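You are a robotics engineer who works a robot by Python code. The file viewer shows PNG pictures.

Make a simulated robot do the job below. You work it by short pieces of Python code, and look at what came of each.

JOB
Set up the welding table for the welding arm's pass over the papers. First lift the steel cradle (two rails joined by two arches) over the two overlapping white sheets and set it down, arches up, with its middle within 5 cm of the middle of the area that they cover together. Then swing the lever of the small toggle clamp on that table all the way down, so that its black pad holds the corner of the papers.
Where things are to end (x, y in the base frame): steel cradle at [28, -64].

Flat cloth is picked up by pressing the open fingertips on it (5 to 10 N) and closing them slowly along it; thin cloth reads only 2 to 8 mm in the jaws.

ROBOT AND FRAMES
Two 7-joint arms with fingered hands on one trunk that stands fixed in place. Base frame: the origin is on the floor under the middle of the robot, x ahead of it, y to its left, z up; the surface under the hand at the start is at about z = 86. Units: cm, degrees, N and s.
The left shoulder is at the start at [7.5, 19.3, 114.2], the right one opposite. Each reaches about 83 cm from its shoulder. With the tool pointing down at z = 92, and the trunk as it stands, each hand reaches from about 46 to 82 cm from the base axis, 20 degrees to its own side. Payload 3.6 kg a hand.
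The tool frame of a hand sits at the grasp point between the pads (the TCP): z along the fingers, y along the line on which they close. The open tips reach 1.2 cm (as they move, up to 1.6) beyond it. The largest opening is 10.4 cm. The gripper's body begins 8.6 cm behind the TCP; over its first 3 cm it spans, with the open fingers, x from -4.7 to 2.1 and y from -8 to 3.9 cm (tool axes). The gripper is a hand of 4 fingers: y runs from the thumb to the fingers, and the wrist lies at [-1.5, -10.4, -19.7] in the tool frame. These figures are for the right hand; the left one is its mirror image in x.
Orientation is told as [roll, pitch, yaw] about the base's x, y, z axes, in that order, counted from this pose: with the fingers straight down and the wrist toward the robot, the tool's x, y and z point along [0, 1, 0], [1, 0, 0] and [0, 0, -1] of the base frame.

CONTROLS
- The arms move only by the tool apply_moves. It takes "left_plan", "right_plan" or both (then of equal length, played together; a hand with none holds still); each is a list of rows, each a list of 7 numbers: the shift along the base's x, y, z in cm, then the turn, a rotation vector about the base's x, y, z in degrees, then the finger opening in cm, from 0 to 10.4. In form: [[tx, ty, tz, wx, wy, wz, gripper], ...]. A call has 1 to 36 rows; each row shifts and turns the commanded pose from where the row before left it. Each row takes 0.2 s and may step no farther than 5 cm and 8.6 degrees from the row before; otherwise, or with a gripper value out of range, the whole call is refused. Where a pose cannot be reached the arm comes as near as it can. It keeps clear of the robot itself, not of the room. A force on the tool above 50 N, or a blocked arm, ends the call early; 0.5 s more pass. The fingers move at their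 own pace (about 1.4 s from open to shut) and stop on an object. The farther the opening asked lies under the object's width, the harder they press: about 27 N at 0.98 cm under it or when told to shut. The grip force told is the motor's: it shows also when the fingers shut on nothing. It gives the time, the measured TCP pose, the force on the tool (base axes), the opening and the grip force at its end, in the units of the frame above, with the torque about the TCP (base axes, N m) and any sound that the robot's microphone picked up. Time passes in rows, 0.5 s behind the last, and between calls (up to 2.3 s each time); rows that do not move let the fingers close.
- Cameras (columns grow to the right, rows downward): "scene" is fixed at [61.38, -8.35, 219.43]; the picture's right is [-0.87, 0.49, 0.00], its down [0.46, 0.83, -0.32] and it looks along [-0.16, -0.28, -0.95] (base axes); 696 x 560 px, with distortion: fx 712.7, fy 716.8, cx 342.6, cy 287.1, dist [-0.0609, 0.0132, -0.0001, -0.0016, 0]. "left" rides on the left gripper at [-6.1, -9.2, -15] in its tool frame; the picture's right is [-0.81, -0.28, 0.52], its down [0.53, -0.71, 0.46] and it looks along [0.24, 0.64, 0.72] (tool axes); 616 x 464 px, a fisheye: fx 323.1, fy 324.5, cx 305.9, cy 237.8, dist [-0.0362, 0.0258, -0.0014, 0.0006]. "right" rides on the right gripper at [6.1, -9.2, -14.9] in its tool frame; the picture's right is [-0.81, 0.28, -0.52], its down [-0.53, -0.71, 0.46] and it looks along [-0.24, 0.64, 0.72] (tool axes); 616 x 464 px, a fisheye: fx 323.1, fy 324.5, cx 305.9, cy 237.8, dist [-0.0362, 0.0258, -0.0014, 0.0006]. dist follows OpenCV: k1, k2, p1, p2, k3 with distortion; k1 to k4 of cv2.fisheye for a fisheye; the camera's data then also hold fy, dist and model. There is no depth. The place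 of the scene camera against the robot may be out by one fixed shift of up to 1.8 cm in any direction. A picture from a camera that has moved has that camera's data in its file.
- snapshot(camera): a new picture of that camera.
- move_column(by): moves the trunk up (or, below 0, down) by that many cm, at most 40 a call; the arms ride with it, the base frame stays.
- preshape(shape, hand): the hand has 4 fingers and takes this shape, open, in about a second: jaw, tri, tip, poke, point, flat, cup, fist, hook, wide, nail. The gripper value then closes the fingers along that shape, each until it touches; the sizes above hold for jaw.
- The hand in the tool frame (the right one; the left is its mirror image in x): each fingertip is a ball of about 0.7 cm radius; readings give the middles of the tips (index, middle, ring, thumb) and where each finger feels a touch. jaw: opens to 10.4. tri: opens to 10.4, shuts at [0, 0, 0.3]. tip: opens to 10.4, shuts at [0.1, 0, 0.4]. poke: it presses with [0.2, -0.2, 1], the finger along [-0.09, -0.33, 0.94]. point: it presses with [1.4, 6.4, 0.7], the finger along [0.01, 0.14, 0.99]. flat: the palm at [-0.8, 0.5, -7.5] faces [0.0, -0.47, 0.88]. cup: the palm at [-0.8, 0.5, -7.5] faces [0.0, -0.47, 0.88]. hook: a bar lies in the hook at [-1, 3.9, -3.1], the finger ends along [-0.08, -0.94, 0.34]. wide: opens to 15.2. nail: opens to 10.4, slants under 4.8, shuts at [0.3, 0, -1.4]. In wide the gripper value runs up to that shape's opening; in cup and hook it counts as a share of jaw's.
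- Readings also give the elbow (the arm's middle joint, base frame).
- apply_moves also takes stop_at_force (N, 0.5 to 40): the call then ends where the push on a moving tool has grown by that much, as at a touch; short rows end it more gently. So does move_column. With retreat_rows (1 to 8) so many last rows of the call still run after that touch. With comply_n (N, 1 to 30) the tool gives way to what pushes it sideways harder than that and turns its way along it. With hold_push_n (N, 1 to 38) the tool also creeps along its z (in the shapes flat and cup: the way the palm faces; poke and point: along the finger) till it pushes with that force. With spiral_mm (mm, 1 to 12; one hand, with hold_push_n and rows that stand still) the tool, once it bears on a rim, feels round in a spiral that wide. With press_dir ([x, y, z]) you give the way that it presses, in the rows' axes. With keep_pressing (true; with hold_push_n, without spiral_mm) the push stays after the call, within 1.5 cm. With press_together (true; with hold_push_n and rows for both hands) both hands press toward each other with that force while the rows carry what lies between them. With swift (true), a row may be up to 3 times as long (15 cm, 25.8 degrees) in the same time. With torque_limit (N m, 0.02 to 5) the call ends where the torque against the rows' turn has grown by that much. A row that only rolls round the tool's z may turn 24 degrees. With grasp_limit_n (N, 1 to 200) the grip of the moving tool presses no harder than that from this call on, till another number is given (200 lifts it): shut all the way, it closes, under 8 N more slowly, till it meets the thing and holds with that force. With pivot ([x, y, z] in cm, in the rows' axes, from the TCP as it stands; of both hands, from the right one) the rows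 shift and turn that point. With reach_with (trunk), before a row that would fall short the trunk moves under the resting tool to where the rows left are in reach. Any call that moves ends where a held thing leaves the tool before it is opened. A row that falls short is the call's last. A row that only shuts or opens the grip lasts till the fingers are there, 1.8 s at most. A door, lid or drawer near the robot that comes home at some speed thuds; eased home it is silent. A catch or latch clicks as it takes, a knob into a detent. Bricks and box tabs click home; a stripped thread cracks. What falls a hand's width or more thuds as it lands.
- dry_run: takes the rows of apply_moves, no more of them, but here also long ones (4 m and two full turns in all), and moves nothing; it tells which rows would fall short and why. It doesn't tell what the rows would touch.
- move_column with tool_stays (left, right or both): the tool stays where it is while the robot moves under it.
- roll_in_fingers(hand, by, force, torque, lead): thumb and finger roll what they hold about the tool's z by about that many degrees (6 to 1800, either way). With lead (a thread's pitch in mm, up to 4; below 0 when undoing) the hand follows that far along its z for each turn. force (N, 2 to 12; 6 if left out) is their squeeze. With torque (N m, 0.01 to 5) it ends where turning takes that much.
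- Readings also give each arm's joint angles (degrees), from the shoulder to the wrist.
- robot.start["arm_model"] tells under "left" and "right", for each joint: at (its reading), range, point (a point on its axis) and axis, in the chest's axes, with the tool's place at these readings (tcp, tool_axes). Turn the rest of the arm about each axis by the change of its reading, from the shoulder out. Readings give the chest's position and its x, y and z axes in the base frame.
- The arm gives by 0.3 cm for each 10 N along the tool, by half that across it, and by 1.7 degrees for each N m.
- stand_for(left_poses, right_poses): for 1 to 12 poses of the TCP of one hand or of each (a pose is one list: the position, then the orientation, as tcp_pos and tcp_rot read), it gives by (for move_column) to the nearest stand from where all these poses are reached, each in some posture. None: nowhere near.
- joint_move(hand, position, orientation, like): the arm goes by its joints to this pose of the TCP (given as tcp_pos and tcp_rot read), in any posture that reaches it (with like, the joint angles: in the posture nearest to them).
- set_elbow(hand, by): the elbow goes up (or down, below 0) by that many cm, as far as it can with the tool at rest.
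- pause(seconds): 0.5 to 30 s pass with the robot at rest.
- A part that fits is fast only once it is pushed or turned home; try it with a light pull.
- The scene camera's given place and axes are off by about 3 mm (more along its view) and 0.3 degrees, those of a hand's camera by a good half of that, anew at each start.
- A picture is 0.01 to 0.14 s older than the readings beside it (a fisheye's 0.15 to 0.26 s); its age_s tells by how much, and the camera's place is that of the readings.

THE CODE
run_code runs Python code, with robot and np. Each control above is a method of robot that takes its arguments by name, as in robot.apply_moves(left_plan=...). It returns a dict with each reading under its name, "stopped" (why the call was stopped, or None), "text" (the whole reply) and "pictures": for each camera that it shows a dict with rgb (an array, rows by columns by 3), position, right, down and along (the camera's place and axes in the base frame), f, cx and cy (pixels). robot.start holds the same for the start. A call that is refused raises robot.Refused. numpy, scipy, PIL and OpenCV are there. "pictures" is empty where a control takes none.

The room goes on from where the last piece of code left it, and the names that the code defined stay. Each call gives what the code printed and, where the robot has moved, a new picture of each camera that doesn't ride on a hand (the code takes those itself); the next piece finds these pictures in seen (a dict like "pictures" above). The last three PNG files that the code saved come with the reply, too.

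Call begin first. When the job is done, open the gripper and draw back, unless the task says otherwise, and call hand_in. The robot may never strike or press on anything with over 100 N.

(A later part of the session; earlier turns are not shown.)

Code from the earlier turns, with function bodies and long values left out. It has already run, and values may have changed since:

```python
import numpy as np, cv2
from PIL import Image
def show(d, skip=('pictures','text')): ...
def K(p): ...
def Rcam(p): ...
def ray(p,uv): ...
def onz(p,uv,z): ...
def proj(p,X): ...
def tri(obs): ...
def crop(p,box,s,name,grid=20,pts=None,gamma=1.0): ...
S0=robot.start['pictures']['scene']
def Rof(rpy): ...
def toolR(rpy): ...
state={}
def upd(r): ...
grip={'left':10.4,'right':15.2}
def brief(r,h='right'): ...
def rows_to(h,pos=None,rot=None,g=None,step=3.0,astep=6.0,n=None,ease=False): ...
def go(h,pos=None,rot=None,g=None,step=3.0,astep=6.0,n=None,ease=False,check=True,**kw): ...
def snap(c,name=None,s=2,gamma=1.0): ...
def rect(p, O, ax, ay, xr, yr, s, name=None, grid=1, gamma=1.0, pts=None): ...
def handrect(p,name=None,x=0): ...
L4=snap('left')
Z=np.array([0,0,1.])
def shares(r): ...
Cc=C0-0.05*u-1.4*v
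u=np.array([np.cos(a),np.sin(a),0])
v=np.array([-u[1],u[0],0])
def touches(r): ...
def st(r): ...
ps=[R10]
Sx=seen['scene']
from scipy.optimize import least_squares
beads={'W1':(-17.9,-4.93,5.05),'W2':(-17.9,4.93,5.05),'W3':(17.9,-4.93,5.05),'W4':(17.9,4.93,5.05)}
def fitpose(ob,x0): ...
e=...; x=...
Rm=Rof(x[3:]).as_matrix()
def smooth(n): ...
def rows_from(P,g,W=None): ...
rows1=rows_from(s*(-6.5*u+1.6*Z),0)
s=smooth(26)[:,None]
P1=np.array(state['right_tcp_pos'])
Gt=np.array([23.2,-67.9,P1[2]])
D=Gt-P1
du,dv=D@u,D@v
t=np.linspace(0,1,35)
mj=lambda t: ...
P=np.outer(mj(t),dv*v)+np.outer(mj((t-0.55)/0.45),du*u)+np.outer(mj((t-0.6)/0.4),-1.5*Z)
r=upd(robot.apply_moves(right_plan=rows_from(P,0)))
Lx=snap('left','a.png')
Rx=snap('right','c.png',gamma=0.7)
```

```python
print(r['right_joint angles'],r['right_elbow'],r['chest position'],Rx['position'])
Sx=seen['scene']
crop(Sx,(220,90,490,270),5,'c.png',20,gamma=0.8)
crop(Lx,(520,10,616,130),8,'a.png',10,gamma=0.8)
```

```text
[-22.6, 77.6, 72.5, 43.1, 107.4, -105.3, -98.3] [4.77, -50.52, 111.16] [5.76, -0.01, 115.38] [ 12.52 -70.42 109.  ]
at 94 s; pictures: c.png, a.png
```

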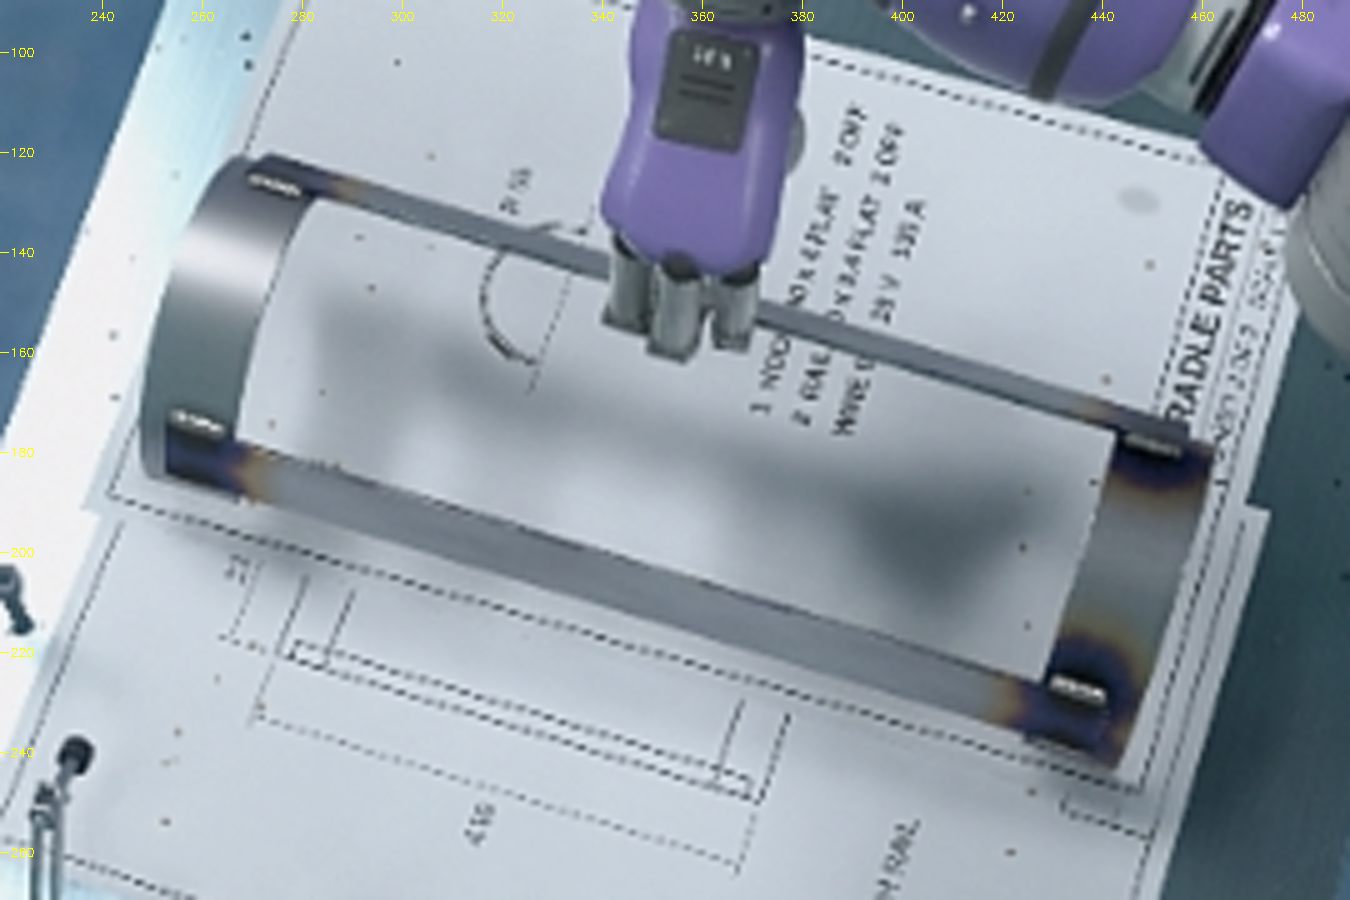

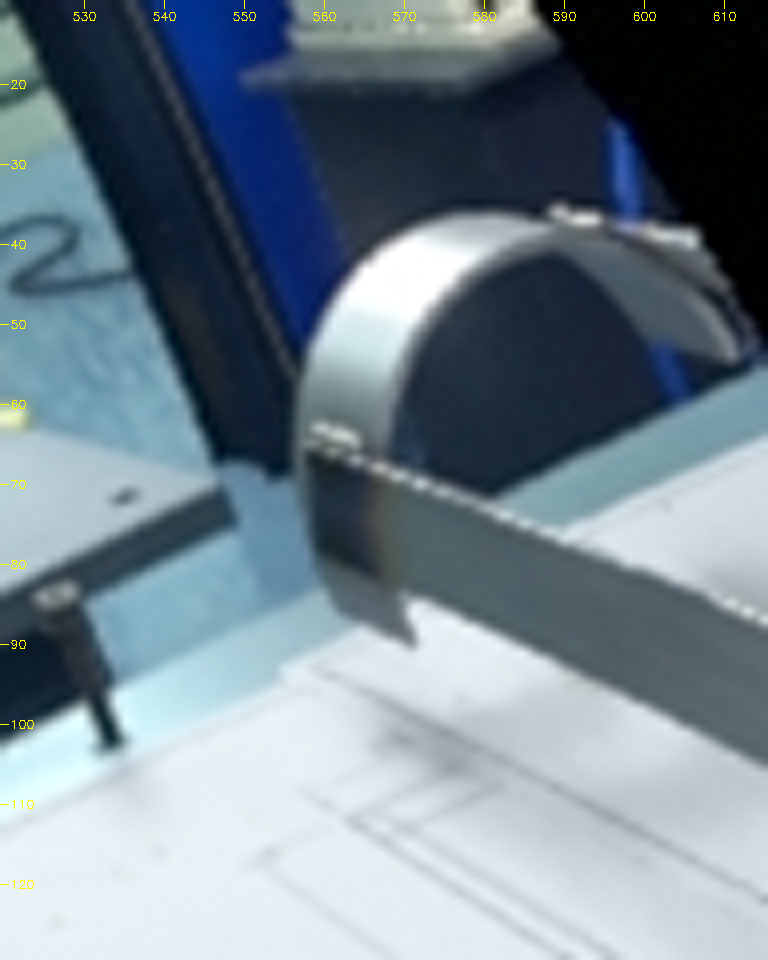

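```python
def fitpose2(ob,x0,tcp=None):
    def f(x):
        Rm=Rof(x[3:]).as_matrix(); out=[]
        for p,k,uv in ob:
            X=x[:3]+Rm@np.array(beads[k]); d=ray(p,uv)[0]; o=np.array(p['position'])
            if p['model']!='fisheye': o=o+np.array([0.3,0.05,0])
            e=X-o; out+=list(e-d*(e@d))
        if tcp is not None: out+=list(x[:3]+Rm@np.array([-0.23,-6.15,3.45])-tcp)
        return np.array(out)
    s=least_squares(f,x0); return s.x,np.abs(s.fun).max()
x,e=fitpose2([(Sx,'W1',(450,178.5)),(Sx,'W2',(435,227.3)),(Sx,'W3',(274.3,126)),(Sx,'W4',(259,173.7)),(Lx,'W3',(591.3,36.3)),(Lx,'W4',(561.3,63.7))],np.r_[28,-64,89,-12,0,-47],np.array(state['right_tcp_pos']))
print(x,e)
Rm=Rof(x[3:]).as_matrix()
for c in [(-20,-6.6,0),(-20,6.6,0),(20,-6.6,0),(20,6.6,0)]:
    print(c,x[:3]+Rm@np.array(c))
```

```text
[ 27.18 -64.97  89.49 -14.01  -1.58 -46.79] 0.2754873165736882
(-20, -6.6, 0) [  8.79 -54.75  90.54]
(-20, 6.6, 0) [ 18.19 -46.05  87.34]
(20, -6.6, 0) [ 36.17 -83.89  91.64]
(20, 6.6, 0) [ 45.56 -75.19  88.44]
at 94 s; pictures: none, as the robot has not moved
```

```python
a=np.radians(-46.8); u2=np.array([np.cos(a),np.sin(a),0]); v2=np.array([-u2[1],u2[0],0])
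s=smooth(8)[:,None]
rows=rows_from(s*np.array([0.9,1.1,-0.6]),0)+[[0,0,-0.2,0,0,0,0]]*6
r=upd(robot.apply_moves(right_plan=rows)); st(r)
ang=np.radians(np.linspace(14,3,12))
P=np.outer(-12.75*np.cos(ang)+3.4*np.sin(ang),v2)+np.outer(12.75*np.sin(ang)+3.4*np.cos(ang),Z)
r=upd(robot.apply_moves(right_plan=rows_from(P,0)+[[0,0,0,0,0,0,0]]*2,stop_at_force=14)); st(r)
```

```text
stop None F [ -0.1  -0.6 -10.5] Mu -0.49 Mv 0.10 Mz 0.01 w 0.59 gf 26.8 pos [23.94, -66.82, 92.38] [-0.1, -0.1, 46.3]
   touch [[0.93, 1.18, -0.67], [-1.19, 0.44, -0.13], [-2.73, 0.47, -0.32], [-0.03, -0.65, 0.6]]
   tips [[0.71, 0.78, 0.32], [-1.18, 0.82, 0.2], [-2.72, 0.84, 0.01], [0.04, -0.95, 0.12]]
stop None F [ 0.11  0.39 -7.6 ] Mu -0.16 Mv 0.15 Mz 0.05 w 0.36 gf 27.1 pos [23.45, -67.25, 90.15] [-0.1, -0.8, 46.4]
   touch [[0.75, 0.31, -0.05], [-1.12, 0.16, -0.1], [-2.68, 0.16, -0.43], [0.04, -0.54, 0.52]]
   tips [[0.61, 0.51, 0.32], [-1.08, 0.61, 0.15], [-2.69, 0.53, -0.13], [0.04, -0.95, 0.12]]
at 101 s; pictures: scene
```

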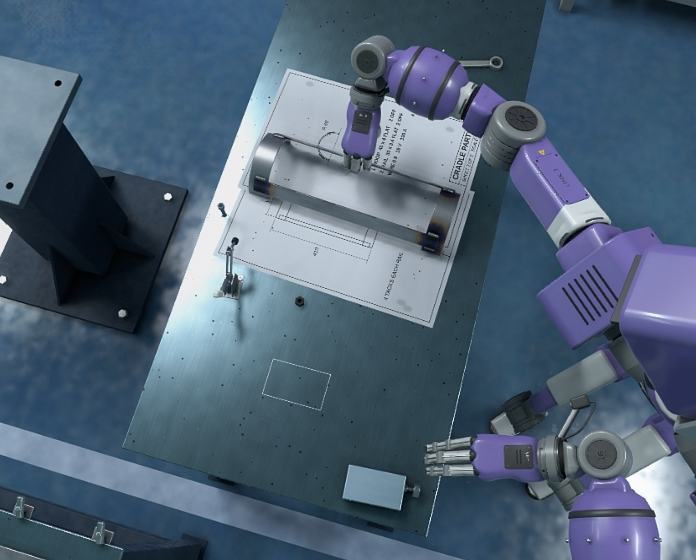

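```python
r=upd(robot.apply_moves(right_plan=[[0,0,-0.1,0,0,0,0]]*5+[[0,0,0,0,0,0,0]]*3)); st(r)
for i in range(6):
    if r['right_mean force'][2]>-1.5: break
    r=upd(robot.apply_moves(right_plan=[[0,0,-0.07,0,0,0,0]]*2+[[0,0,0,0,0,0,0]]*3)); st(r)
```

```text
stop None F [-0.61 -0.09 -2.99] Mu -0.14 Mv 0.12 Mz 0.07 w 0.31 gf 27.3 pos [23.38, -67.37, 89.9] [-0.1, -0.7, 46.4]
   touch [[0.74, 0.22, 0.02], [-1.12, 0.08, -0.1], [-2.6, 0.14, -0.45], [-0.04, -0.46, 0.52]]
   tips [[0.61, 0.51, 0.32], [-1.16, 0.5, 0.24], [-2.69, 0.53, -0.13], [0.13, -0.87, 0.24]]
stop None F [-0.6  -0.8   1.62] Mu -0.19 Mv 0.04 Mz 0.02 w 0.31 gf 26.9 pos [23.44, -67.35, 89.88] [-0.2, -0.7, 46.4]
   touch [[0.77, 0.19, 0.04], [-1.1, 0.08, -0.14], [-2.65, 0.14, -0.39], [0.02, -0.55, 0.49]]
   tips [[0.61, 0.51, 0.32], [-1.16, 0.5, 0.24], [-2.69, 0.53, -0.13], [0.13, -0.89, 0.19]]
at 104 s; pictures: scene
```

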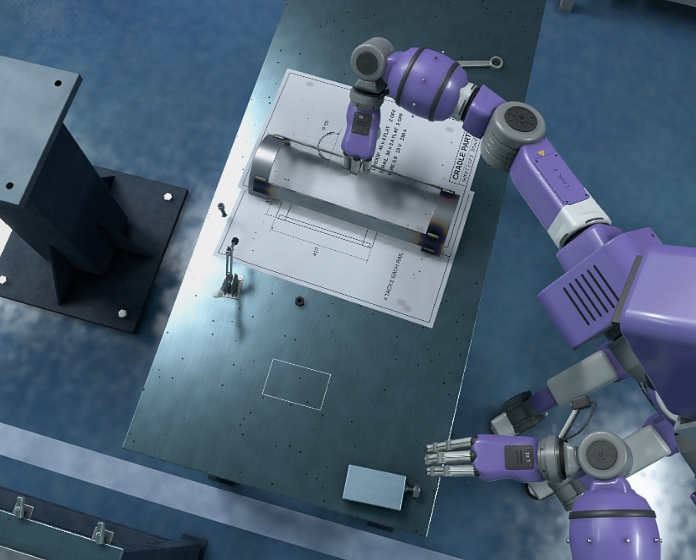

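```python
r=upd(robot.apply_moves(right_plan=[[0,0,0,0,0,0,g] for g in [0.3,0.8,1.5,2.5,3.5,4.5,5,5]])); grip['right']=5; st(r)
p=np.array(state['right_tcp_pos'])
r=go('right',p+5*Z,None,step=0.7,stop_at_force=4)
r=go('right',[30,-58,108],[0,0,0],step=2.5,astep=5,ease=True)
Rx=snap('right','c.png',gamma=0.8)
```

```text
stop None F [ 0.15  0.12 -0.7 ] Mu -0.00 Mv -0.03 Mz 0.04 w 4.84 gf 0.1 pos [23.47, -67.28, 89.91] [-0.3, -0.1, 46.4]
   touch None
   tips [[0.56, 3.21, 0.4], [-1.17, 3.2, 0.46], [-2.76, 3.23, 0.1], [-0.04, -3.23, 0.33]]
t 111.0 stop None pos [23.48, -67.42, 94.53] rot [-0.4, -0.1, 46.3] F [-0.4, -1.1, -0.2] M [0.0, 0.0, 0.0] w 4.84 gf 0.1
    right joints allow a turn about the tool's z of [200.0, -20.0]
t 114.4 stop None pos [30.0, -58.0, 107.81] rot [0.1, 0.2, -0.2] F [0.3, 0.2, -0.3] M [0.03, 0.0, 0.03] w 4.84 gf 0.0
    right joints allow a turn about the tool's z of [80.0, -60.0]
at 114 s; pictures: scene, c.png
```

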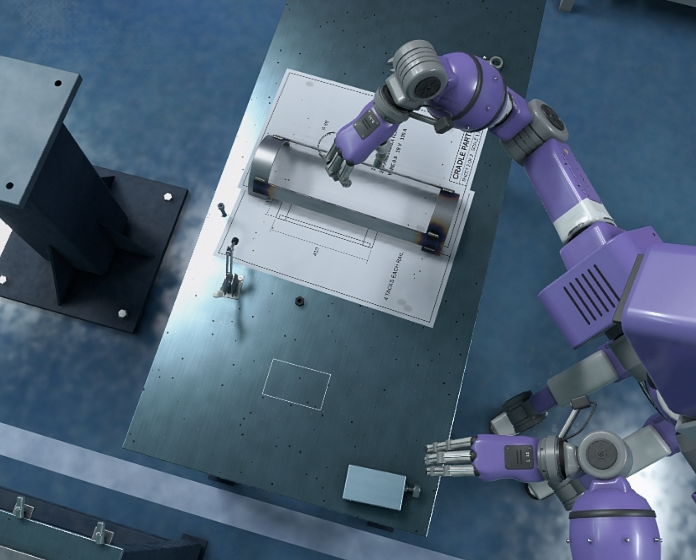

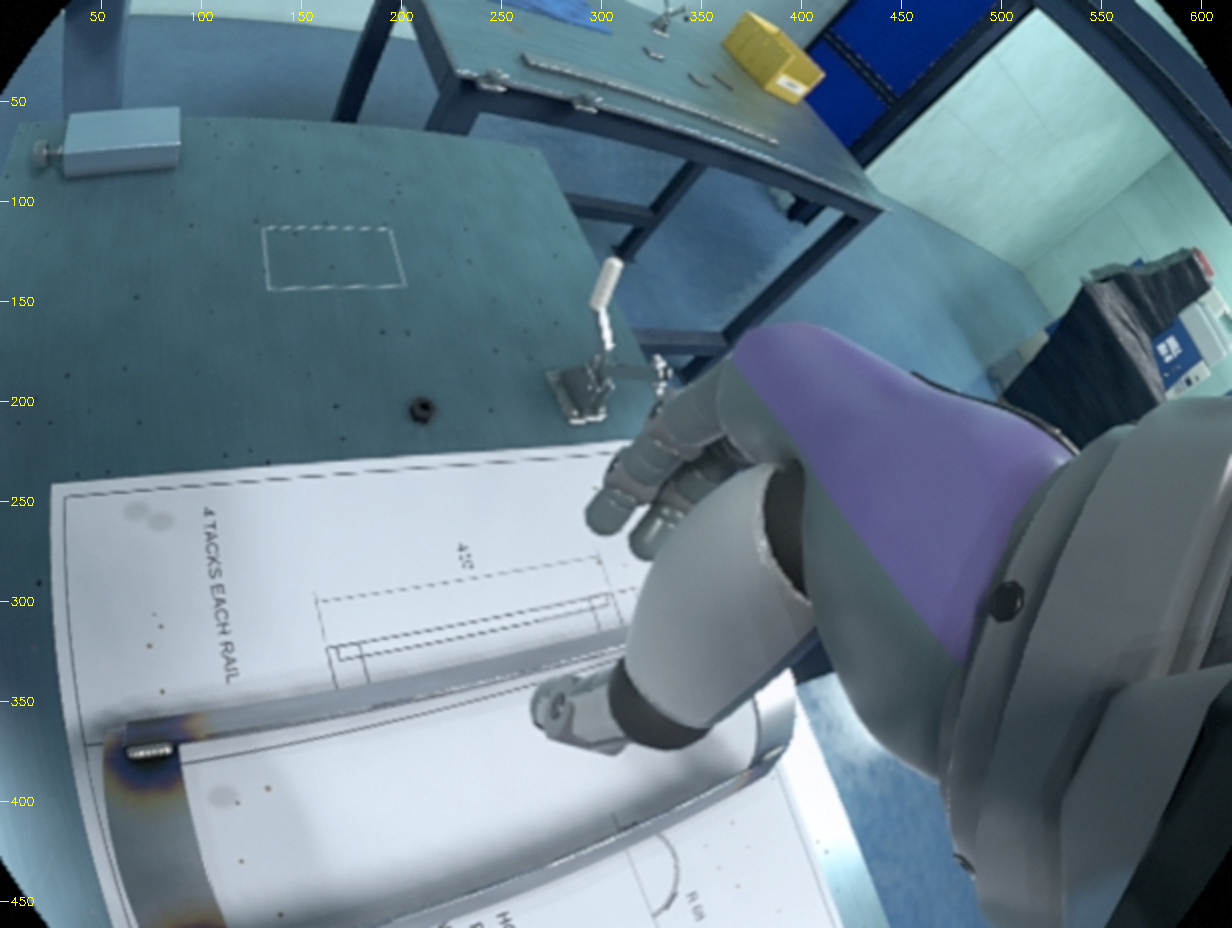

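```python
Sx=seen['scene']; Rc=Rx
crop(Sx,(220,100,490,280),5,'b.png',20,gamma=0.8)
r=go('right',[46,-53,100],[0,-12,-35],g=2.0,step=2.5,astep=5,ease=True)
upd(robot.pause(seconds=0.6))
Ra=snap('right','c.png',gamma=0.8)
```

```text
t 117.0 stop None pos [46.05, -52.93, 100.28] rot [-0.3, -12.2, -34.6] F [0.1, -0.1, 0.6] M [-0.02, 0.02, 0.01] w 1.83 gf 0.1
    right joints allow a turn about the tool's z of [130.0, -200.0]
at 118 s; pictures: scene, b.png, c.png
```

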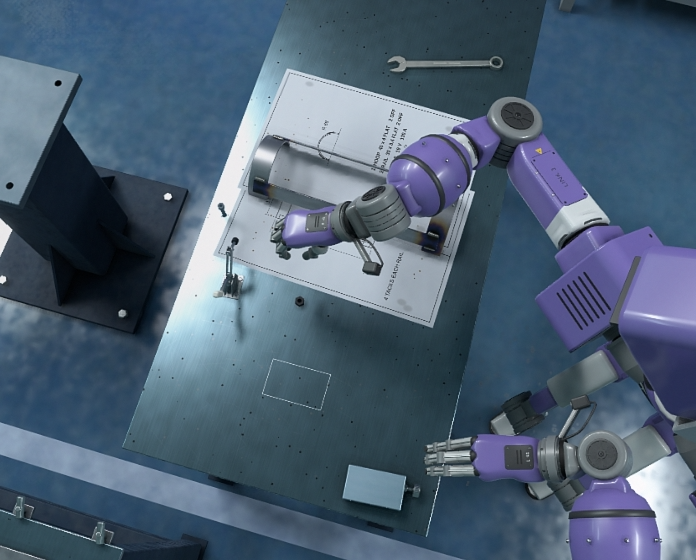

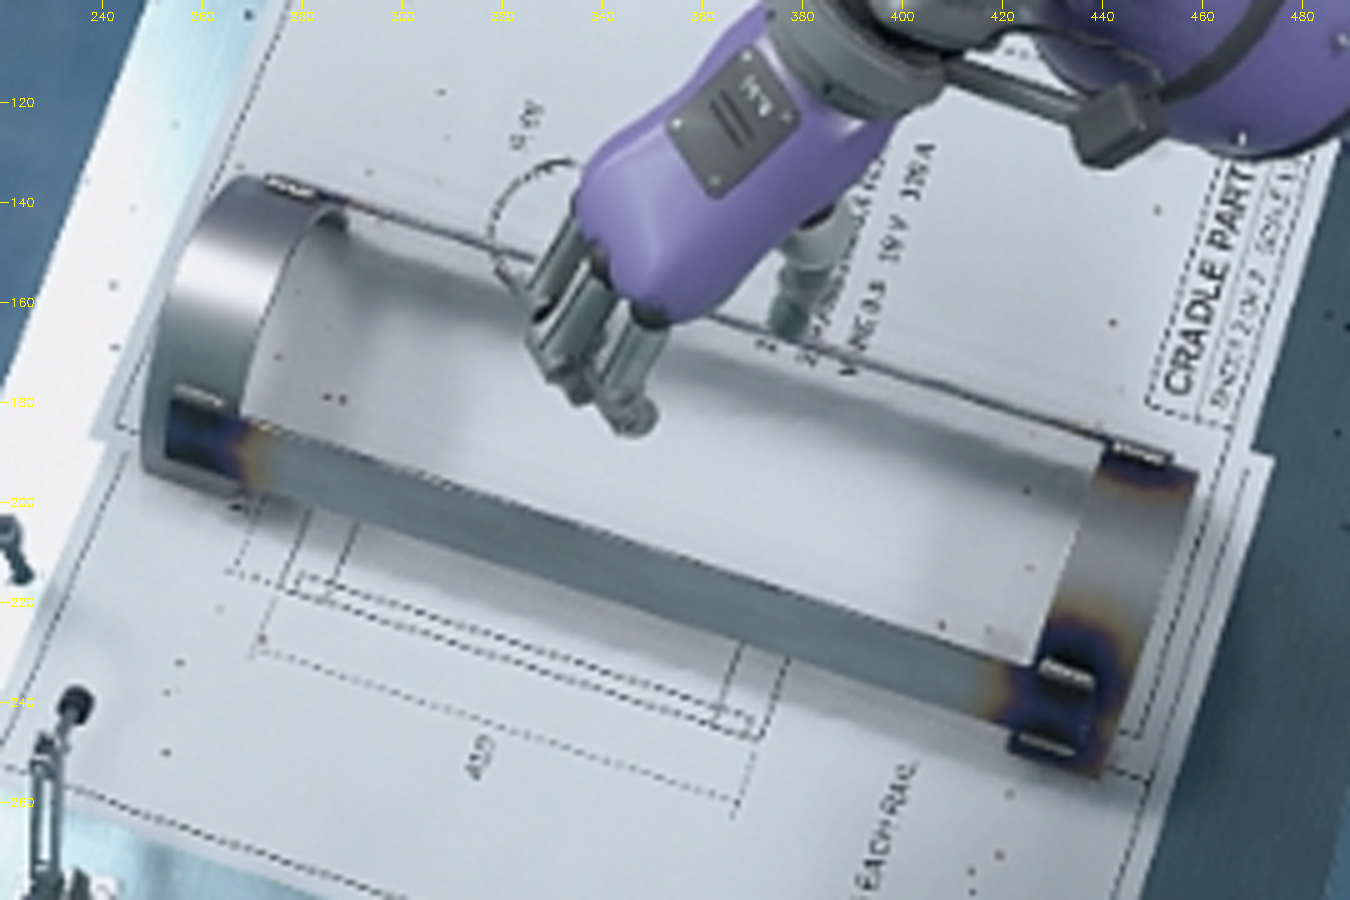

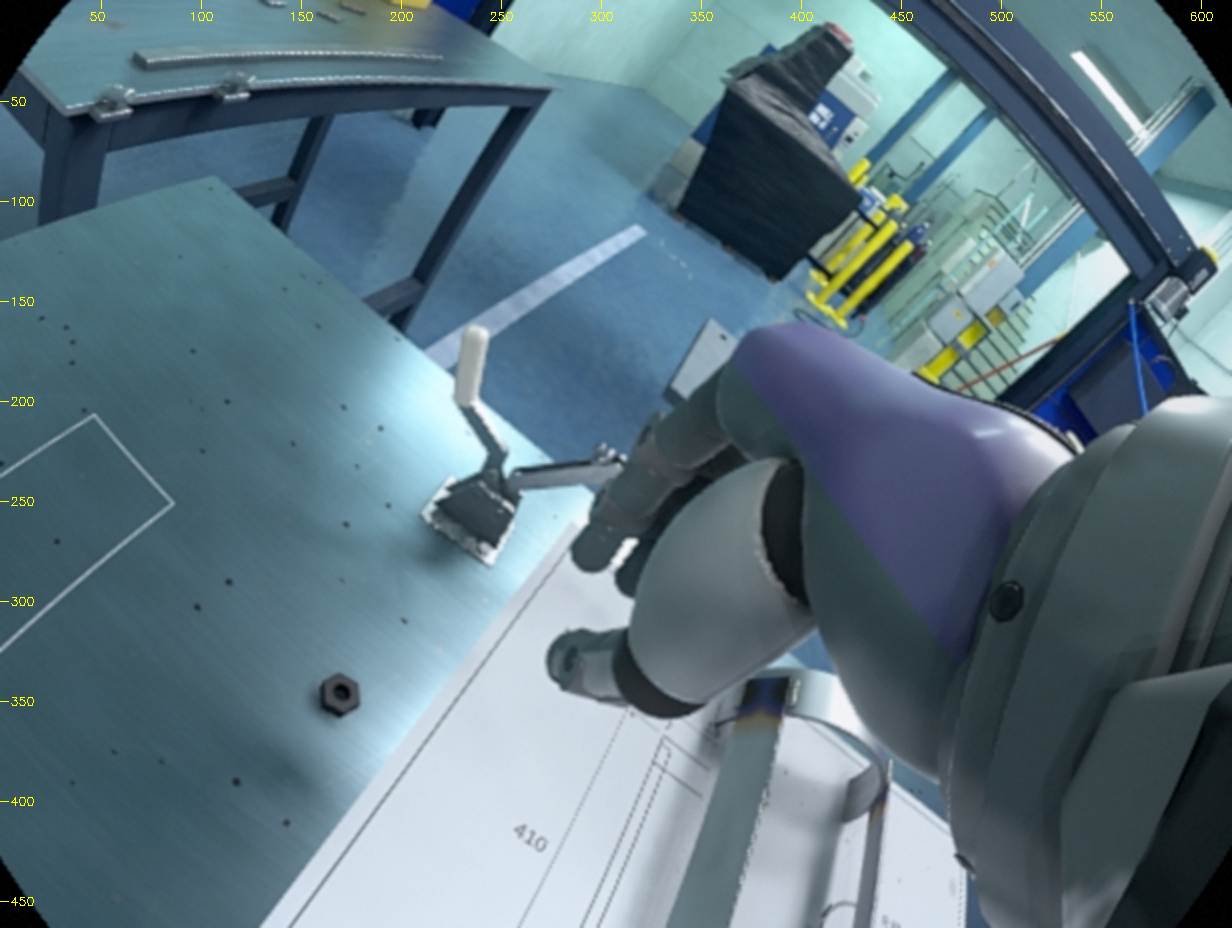

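```python
off=np.array([0.3,0.05,0])
B=np.array([onz(Sx,q,91.1)+off for q in [(447.5,190),(433,233.5),(277.5,136.5),(259.3,178.5)]]); print(B,B.mean(0))
print('W2 check',onz(Rc,(74,375),91.1),'W3',onz(Rc,(385,378),91.1))
r=go('right',[47,-58,98.5],[0,-15,-55],step=2.5,astep=5,ease=True)
upd(robot.pause(seconds=0.6))
Rb=snap('right','c.png',gamma=0.8)
Lb=snap('left')
crop(Ra,(190,150,330,300),8,'a.png',10)
```

```text
[[ 12.19 -53.79  91.1 ]
 [ 19.66 -47.22  91.1 ]
 [ 36.25 -81.1   91.1 ]
 [ 43.86 -74.39  91.1 ]] [ 27.99 -64.13  91.1 ]
W2 check [ 19.94 -46.88  91.1 ] W3 [ 35.44 -80.28  91.1 ]
t 119.4 stop None pos [46.92, -58.07, 98.14] rot [0.0, -14.9, -55.0] F [-0.3, 0.1, -0.4] M [0.01, -0.01, -0.02] w 1.83 gf 0.0
    right joints allow a turn about the tool's z of [130.0, -160.0]
at 120 s; pictures: scene, c.png, a.png
```

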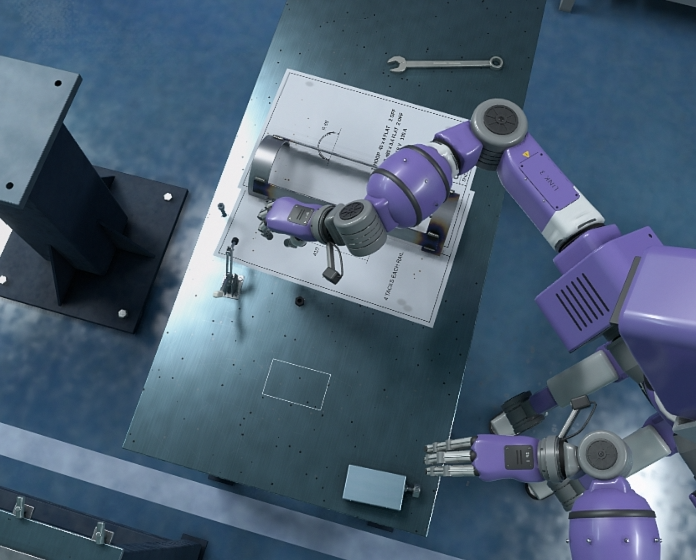

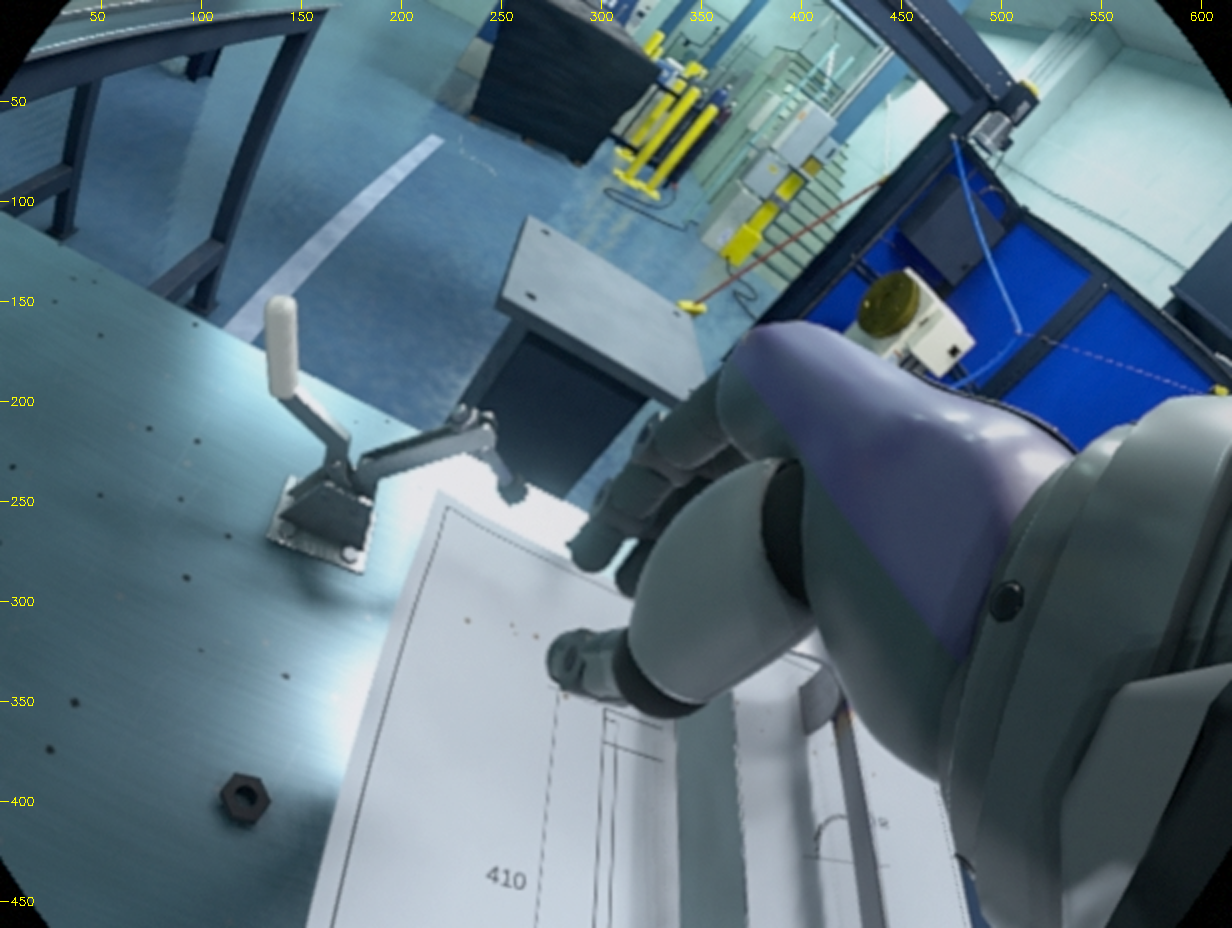

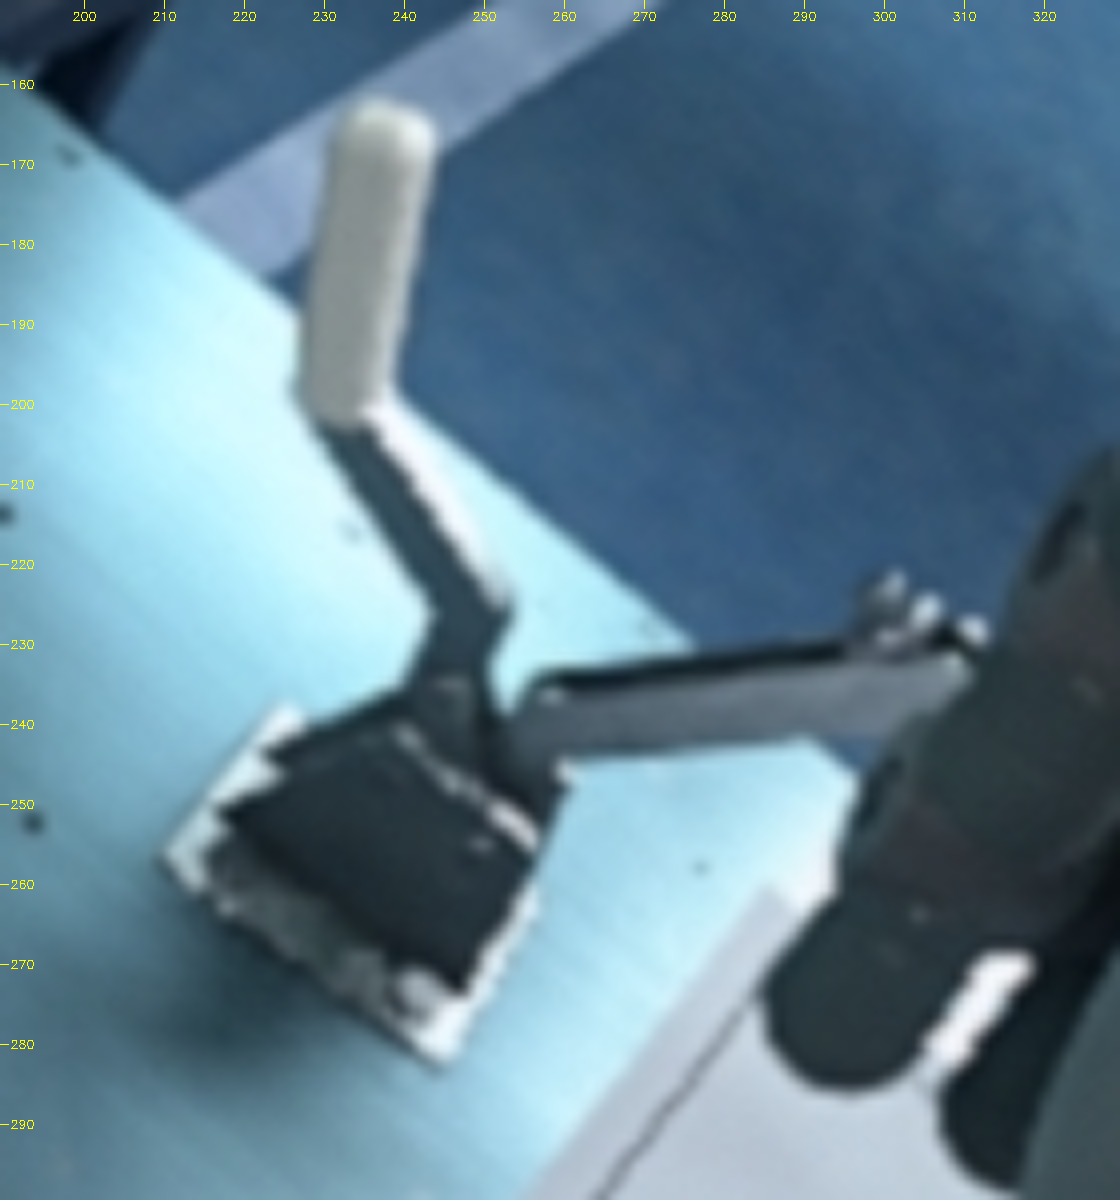

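```python
crop(Rb,(120,135,275,295),8,'a.png',10,gamma=0.8)
pts={}
for n,ob in dict(tip=[(S0,(215.5,294)),(L4,(449.5,102)),(Ra,(238,166)),(Rb,(140.5,152)),(Rc,(307,131))],
  gripbase=[(L4,(462.5,115.5)),(Ra,(232.5,200)),(Rb,(142,195)),(Rc,(299,152))],
  pad=[(S0,(234.5,240.5)),(L4,(506,92)),(Rb,(256,245))],
  c1=[(S0,(238,299)),(L4,(487,145)),(Ra,(209.5,256)),(Rb,(133,268.5))],
  c2=[(S0,(243.5,276)),(L4,(506,134)),(Ra,(245.5,283)),(Rb,(181,286))],
  c3=[(Ra,(225.5,238)),(Rb,(146,238))]).items():
    X,e=tri(ob); pts[n]=X; print(n,X,e)
d=pts['c1']-pts['c2']; print(np.degrees(np.arctan2(d[1],d[0])),np.linalg.norm(d))
d=pts['tip']-pts['pad']; print(np.degrees(np.arctan2(d[1],d[0])))
ang=np.arctan2(d[1],d[0]); e1=np.array([np.cos(ang),np.sin(ang),0]); e2=np.array([e1[1],-e1[0],0])
Oc=pts['tip']-5*e1; Oc[2]=86
for n,X in pts.items(): print(n,(X-Oc)@e1,(X-Oc)@e2,X[2]-86)
ims=[rect(p,Oc,-e1,Z,(-8,9),(-2,14),40,None,gamma=0.7) for p in (Ra,Rb,Lb,Rc)]
Image.fromarray(np.vstack([np.hstack(ims[:2]),np.hstack(ims[2:])])).save('b.png')
```

```text
tip [ 61.93 -54.78  96.65] [0.09, 0.46, 0.13, 0.16, 0.37]
gripbase [ 61.3  -55.86  92.92] [0.54, 0.13, 0.26, 0.28]
pad [ 54.12 -63.6   93.33] [0.3, 0.27, 0.32]
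c1 [ 58.51 -55.33  86.64] [0.15, 0.18, 0.03, 0.18]
c2 [ 55.45 -59.04  86.63] [0.17, 0.23, 0.1, 0.12]
c3 [ 60.83 -57.57  87.21] [0.01, 0.01]
50.49227741780006 4.810416728825405
48.49031125810009
tip 5.000000000000002 2.9016198787086686e-15 10.649801121605819
gripbase 3.7794972952200316 0.2436885669940782 6.924537160542968
pad -6.776023527963749 2.300199401688858e-15 7.3336566674761485
c1 2.3287361281292016 -2.196425499401744 0.6436581376953399
c2 -2.478732286021027 -2.0283798288008263 0.6328320348189322
c3 2.183600993774232 1.0296605788947004 1.2069190043967524
at 120 s; pictures: a.png, b.png
```

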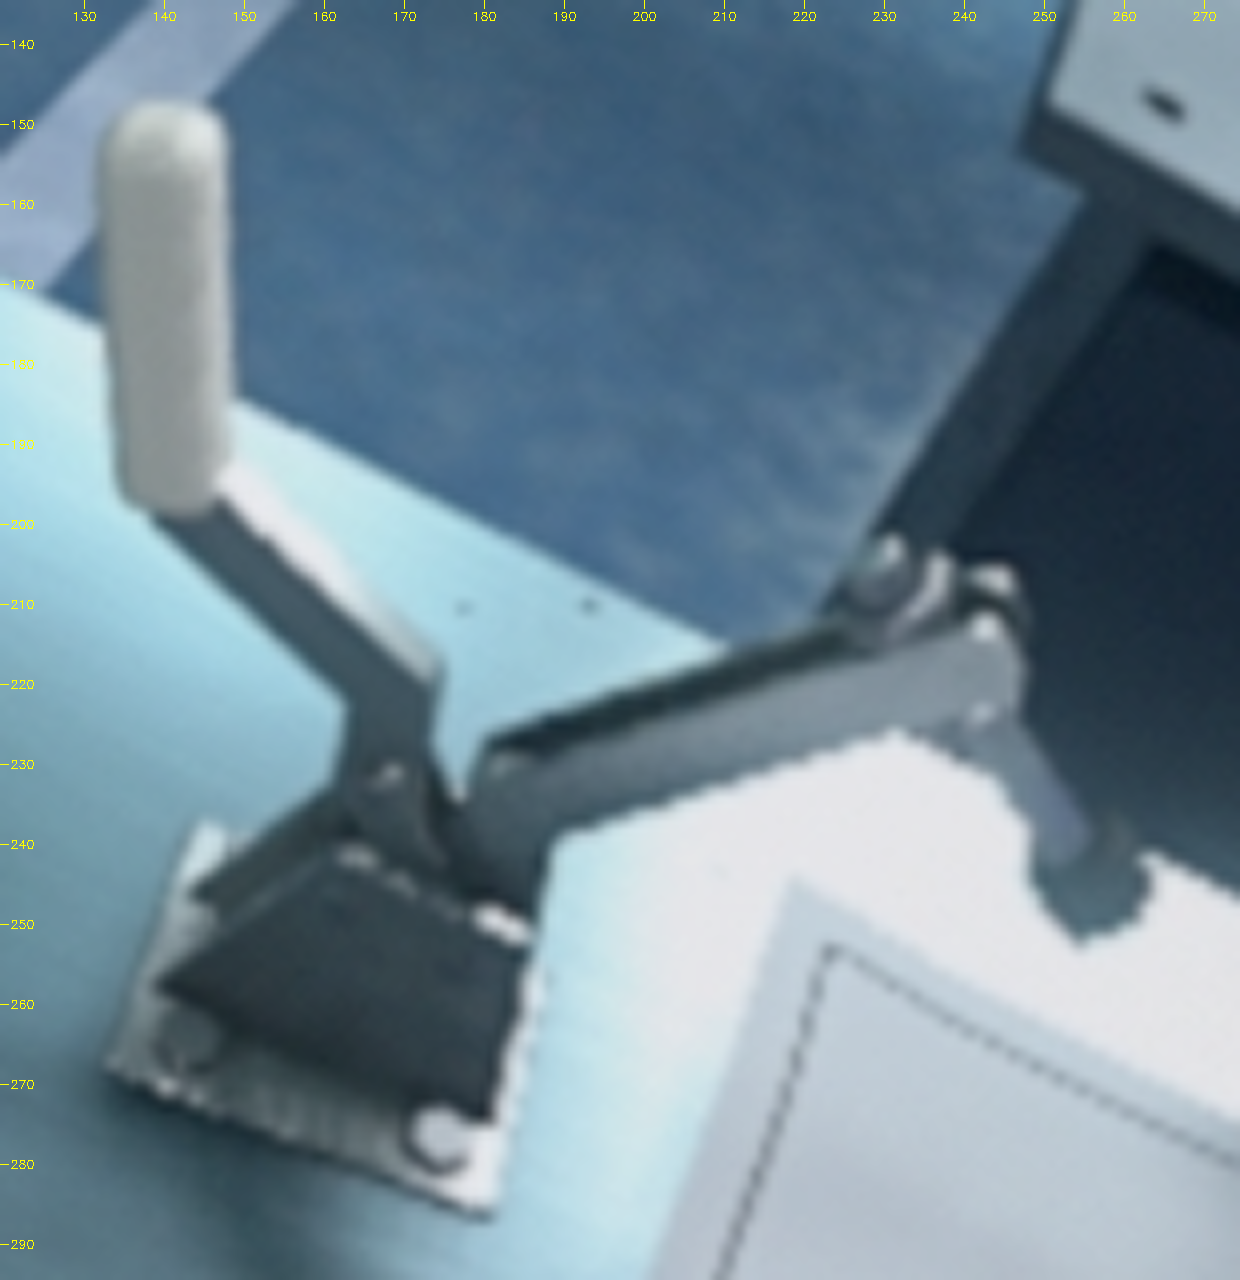

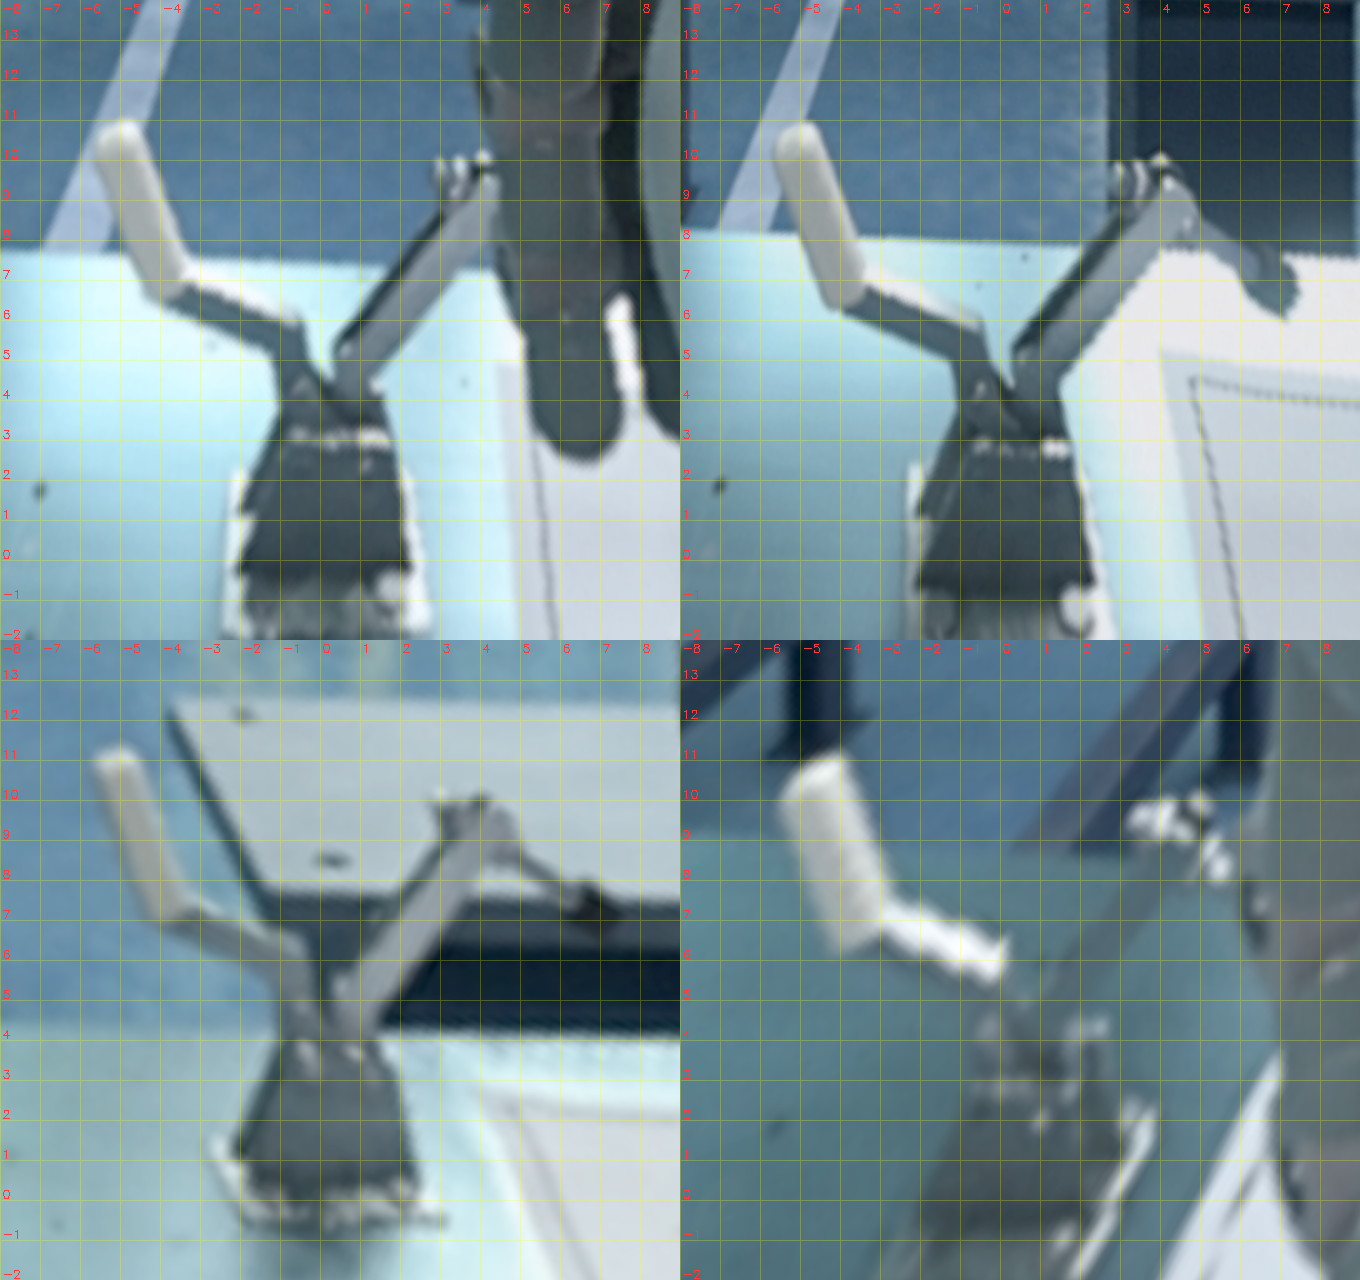

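```python
r=go('right',[52,-48,104],[0,0,-41.5],step=2.5,astep=5,ease=True)
ims=[]
for sh in ['poke','point']:
    r=upd(robot.preshape(shape=sh,hand='right')); print(sh,r['right_fingertips'],r['right_gripper_width'])
    upd(robot.pause(seconds=0.6))
    Lx=snap('left'); Rx=snap('right')
    T=toolR(state['right_tcp_rot']); O=np.array(state['right_tcp_pos'])
    a=rect(Lx,O,-T[:,0],-T[:,2],(-7,7),(-3,11),33,None,gamma=0.7)
    b=(255*(Rx['rgb'][:a.shape[0]]/255.)**0.7).astype(np.uint8)
    ims.append(np.hstack([a[:b.shape[0]],b]))
Image.fromarray(np.vstack(ims)).save('a.png')
```

```text
t 121.9 stop None pos [52.02, -48.04, 104.17] rot [0.3, -0.3, -41.7] F [-0.2, 0.5, 0.1] M [-0.02, -0.03, -0.02] w 1.83 gf 0.1
    right joints allow a turn about the tool's z of [110.0, -120.0]
poke [[0.17, 0.91, 0.55], [-0.9, -0.4, -4.22], [-2.49, -0.61, -5.19], [3.57, 3.93, -3.0]] 0.02
point [[1.31, 6.5, 0.02], [-0.97, -0.72, -5.24], [-2.5, -1.03, -6.0], [1.85, 3.41, -2.81]] 0.02
at 126 s; pictures: scene, a.png
```

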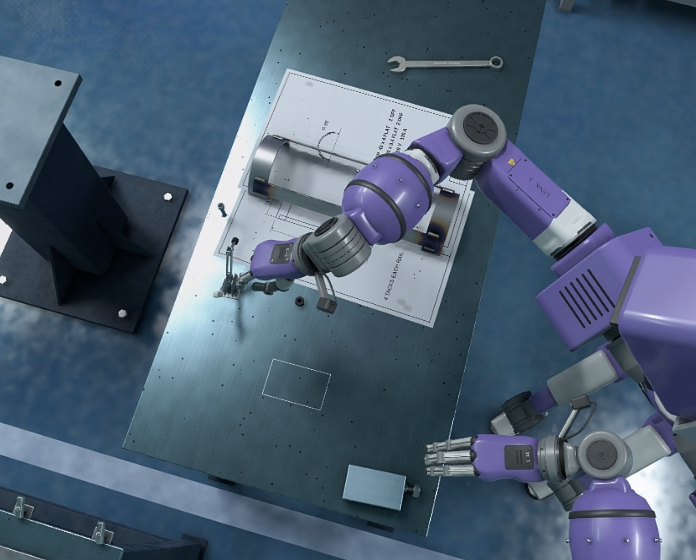

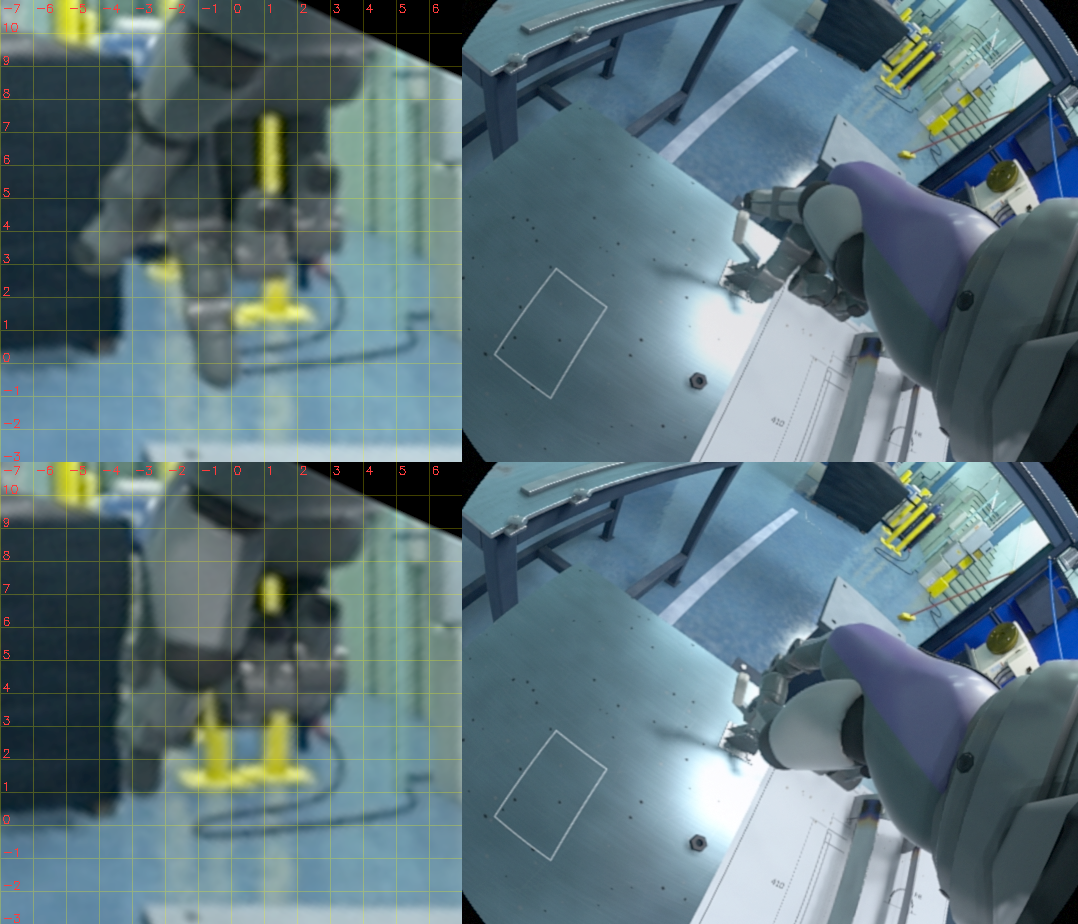

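```python
grip['right']=0.0
tipl=np.array([1.33,6.48,0.02]); ROT=[0,-5,-41.5]
Oc2=Oc+0.05*e2
def tcp_for(a,z,l=0,rot=ROT): return Oc2+a*e1+l*e2+z*Z-toolR(rot)@tipl
def tipst(r):
    T=toolR(r['right_tcp_rot']); P=np.array(r['right_tcp_pos']); X=P+T@np.array(r['right_fingertips'][0])-Oc2
    F=np.array(r.get('right_mean force',r['right_contact_force']))
    s='stop %s tip a %.2f l %.2f z %.2f  F a %.1f l %.1f z %.1f'%(r['stopped'],X@e1,X@e2,X[2],F@e1,F@e2,F[2])
    for i,t in enumerate(r.get('right_touch') or []):
        if t: Y=P+T@np.array(t)-Oc2; s+='  touch%d a %.2f l %.2f z %.2f'%(i,Y@e1,Y@e2,Y[2])
    print(s,r['right_fingertips'][0])
    for k in r:
        if 'sound' in k or 'hear' in k: print(k,r[k])
pv=np.array([0.4,3.2]); rr=7.26
d=robot.dry_run(right_plan=[list(map(float,np.r_[tcp_for(2.2,15)-np.array(state['right_tcp_pos']),(Rof(ROT)*Rof(state['right_tcp_rot']).inv()).as_rotvec(degrees=True),0])),[0,0,-5,0,0,0,0],list(map(float,np.r_[5.5*e1-5*Z,0,0,0,0])),[0,0,-4,0,0,0,0]]); print(d['text'])
r=go('right',tcp_for(2.2,15),ROT,step=2,ease=True); tipst(r)
r=go('right',tcp_for(2.2,10.1),ROT,step=0.6,stop_at_force=3)
r=upd(robot.pause(seconds=0.6)); tipst(r)
def views(name='a.png'):
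    global Lx,Rx,Sx
    Lx=snap('left'); Rx=snap('right'); Sx=snap('scene')
    ims=[rect(p,Oc,-e1,Z,(-11,9),(-2,14),32,None,gamma=0.7) for p in (Rx,Lx)]
    a=cv2.resize(Sx['rgb'][225:353,165:293],(640,640),interpolation=cv2.INTER_CUBIC)[:512]
    b=cv2.resize((255*(Rx['rgb']/255.)**0.7).astype(np.uint8),(640,482)); b=np.vstack([b,np.zeros((30,640,3),np.uint8)])
    Image.fromarray(np.vstack([np.hstack(ims),np.hstack([a,b])])).save(name)
views()
```

```text
every row is in reach
right fingertips at the last pose, as now bent (base frame): [[63.5, -52.6, 87.0], [56.5, -49.4, 92.1], [55.2, -50.3, 92.6], [61.4, -50.0, 89.4]]
t 127.9 stop None pos [54.4, -53.5, 100.39] rot [-0.1, -4.8, -41.1] F [-0.2, -0.3, 0.0] M [0.01, -0.04, -0.01] w 0.02 gf 0.0
    right joints allow a turn about the tool's z of [100.0, -100.0]
stop None tip a 2.37 l -0.35 z 14.93  F a -0.4 l 0.0 z 0.0 [1.36, 6.22, -0.02]
t 130.3 stop None pos [54.41, -53.66, 95.67] rot [0.0, -4.9, -41.6] F [0.5, -0.2, 0.6] M [-0.02, -0.03, 0.0] w 0.02 gf 0.1
    right joints allow a turn about the tool's z of [100.0, -100.0]
stop None tip a 2.21 l -0.24 z 10.21  F a -0.4 l -0.1 z -0.2 [1.36, 6.22, -0.02]
at 131 s; pictures: scene, a.png
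```

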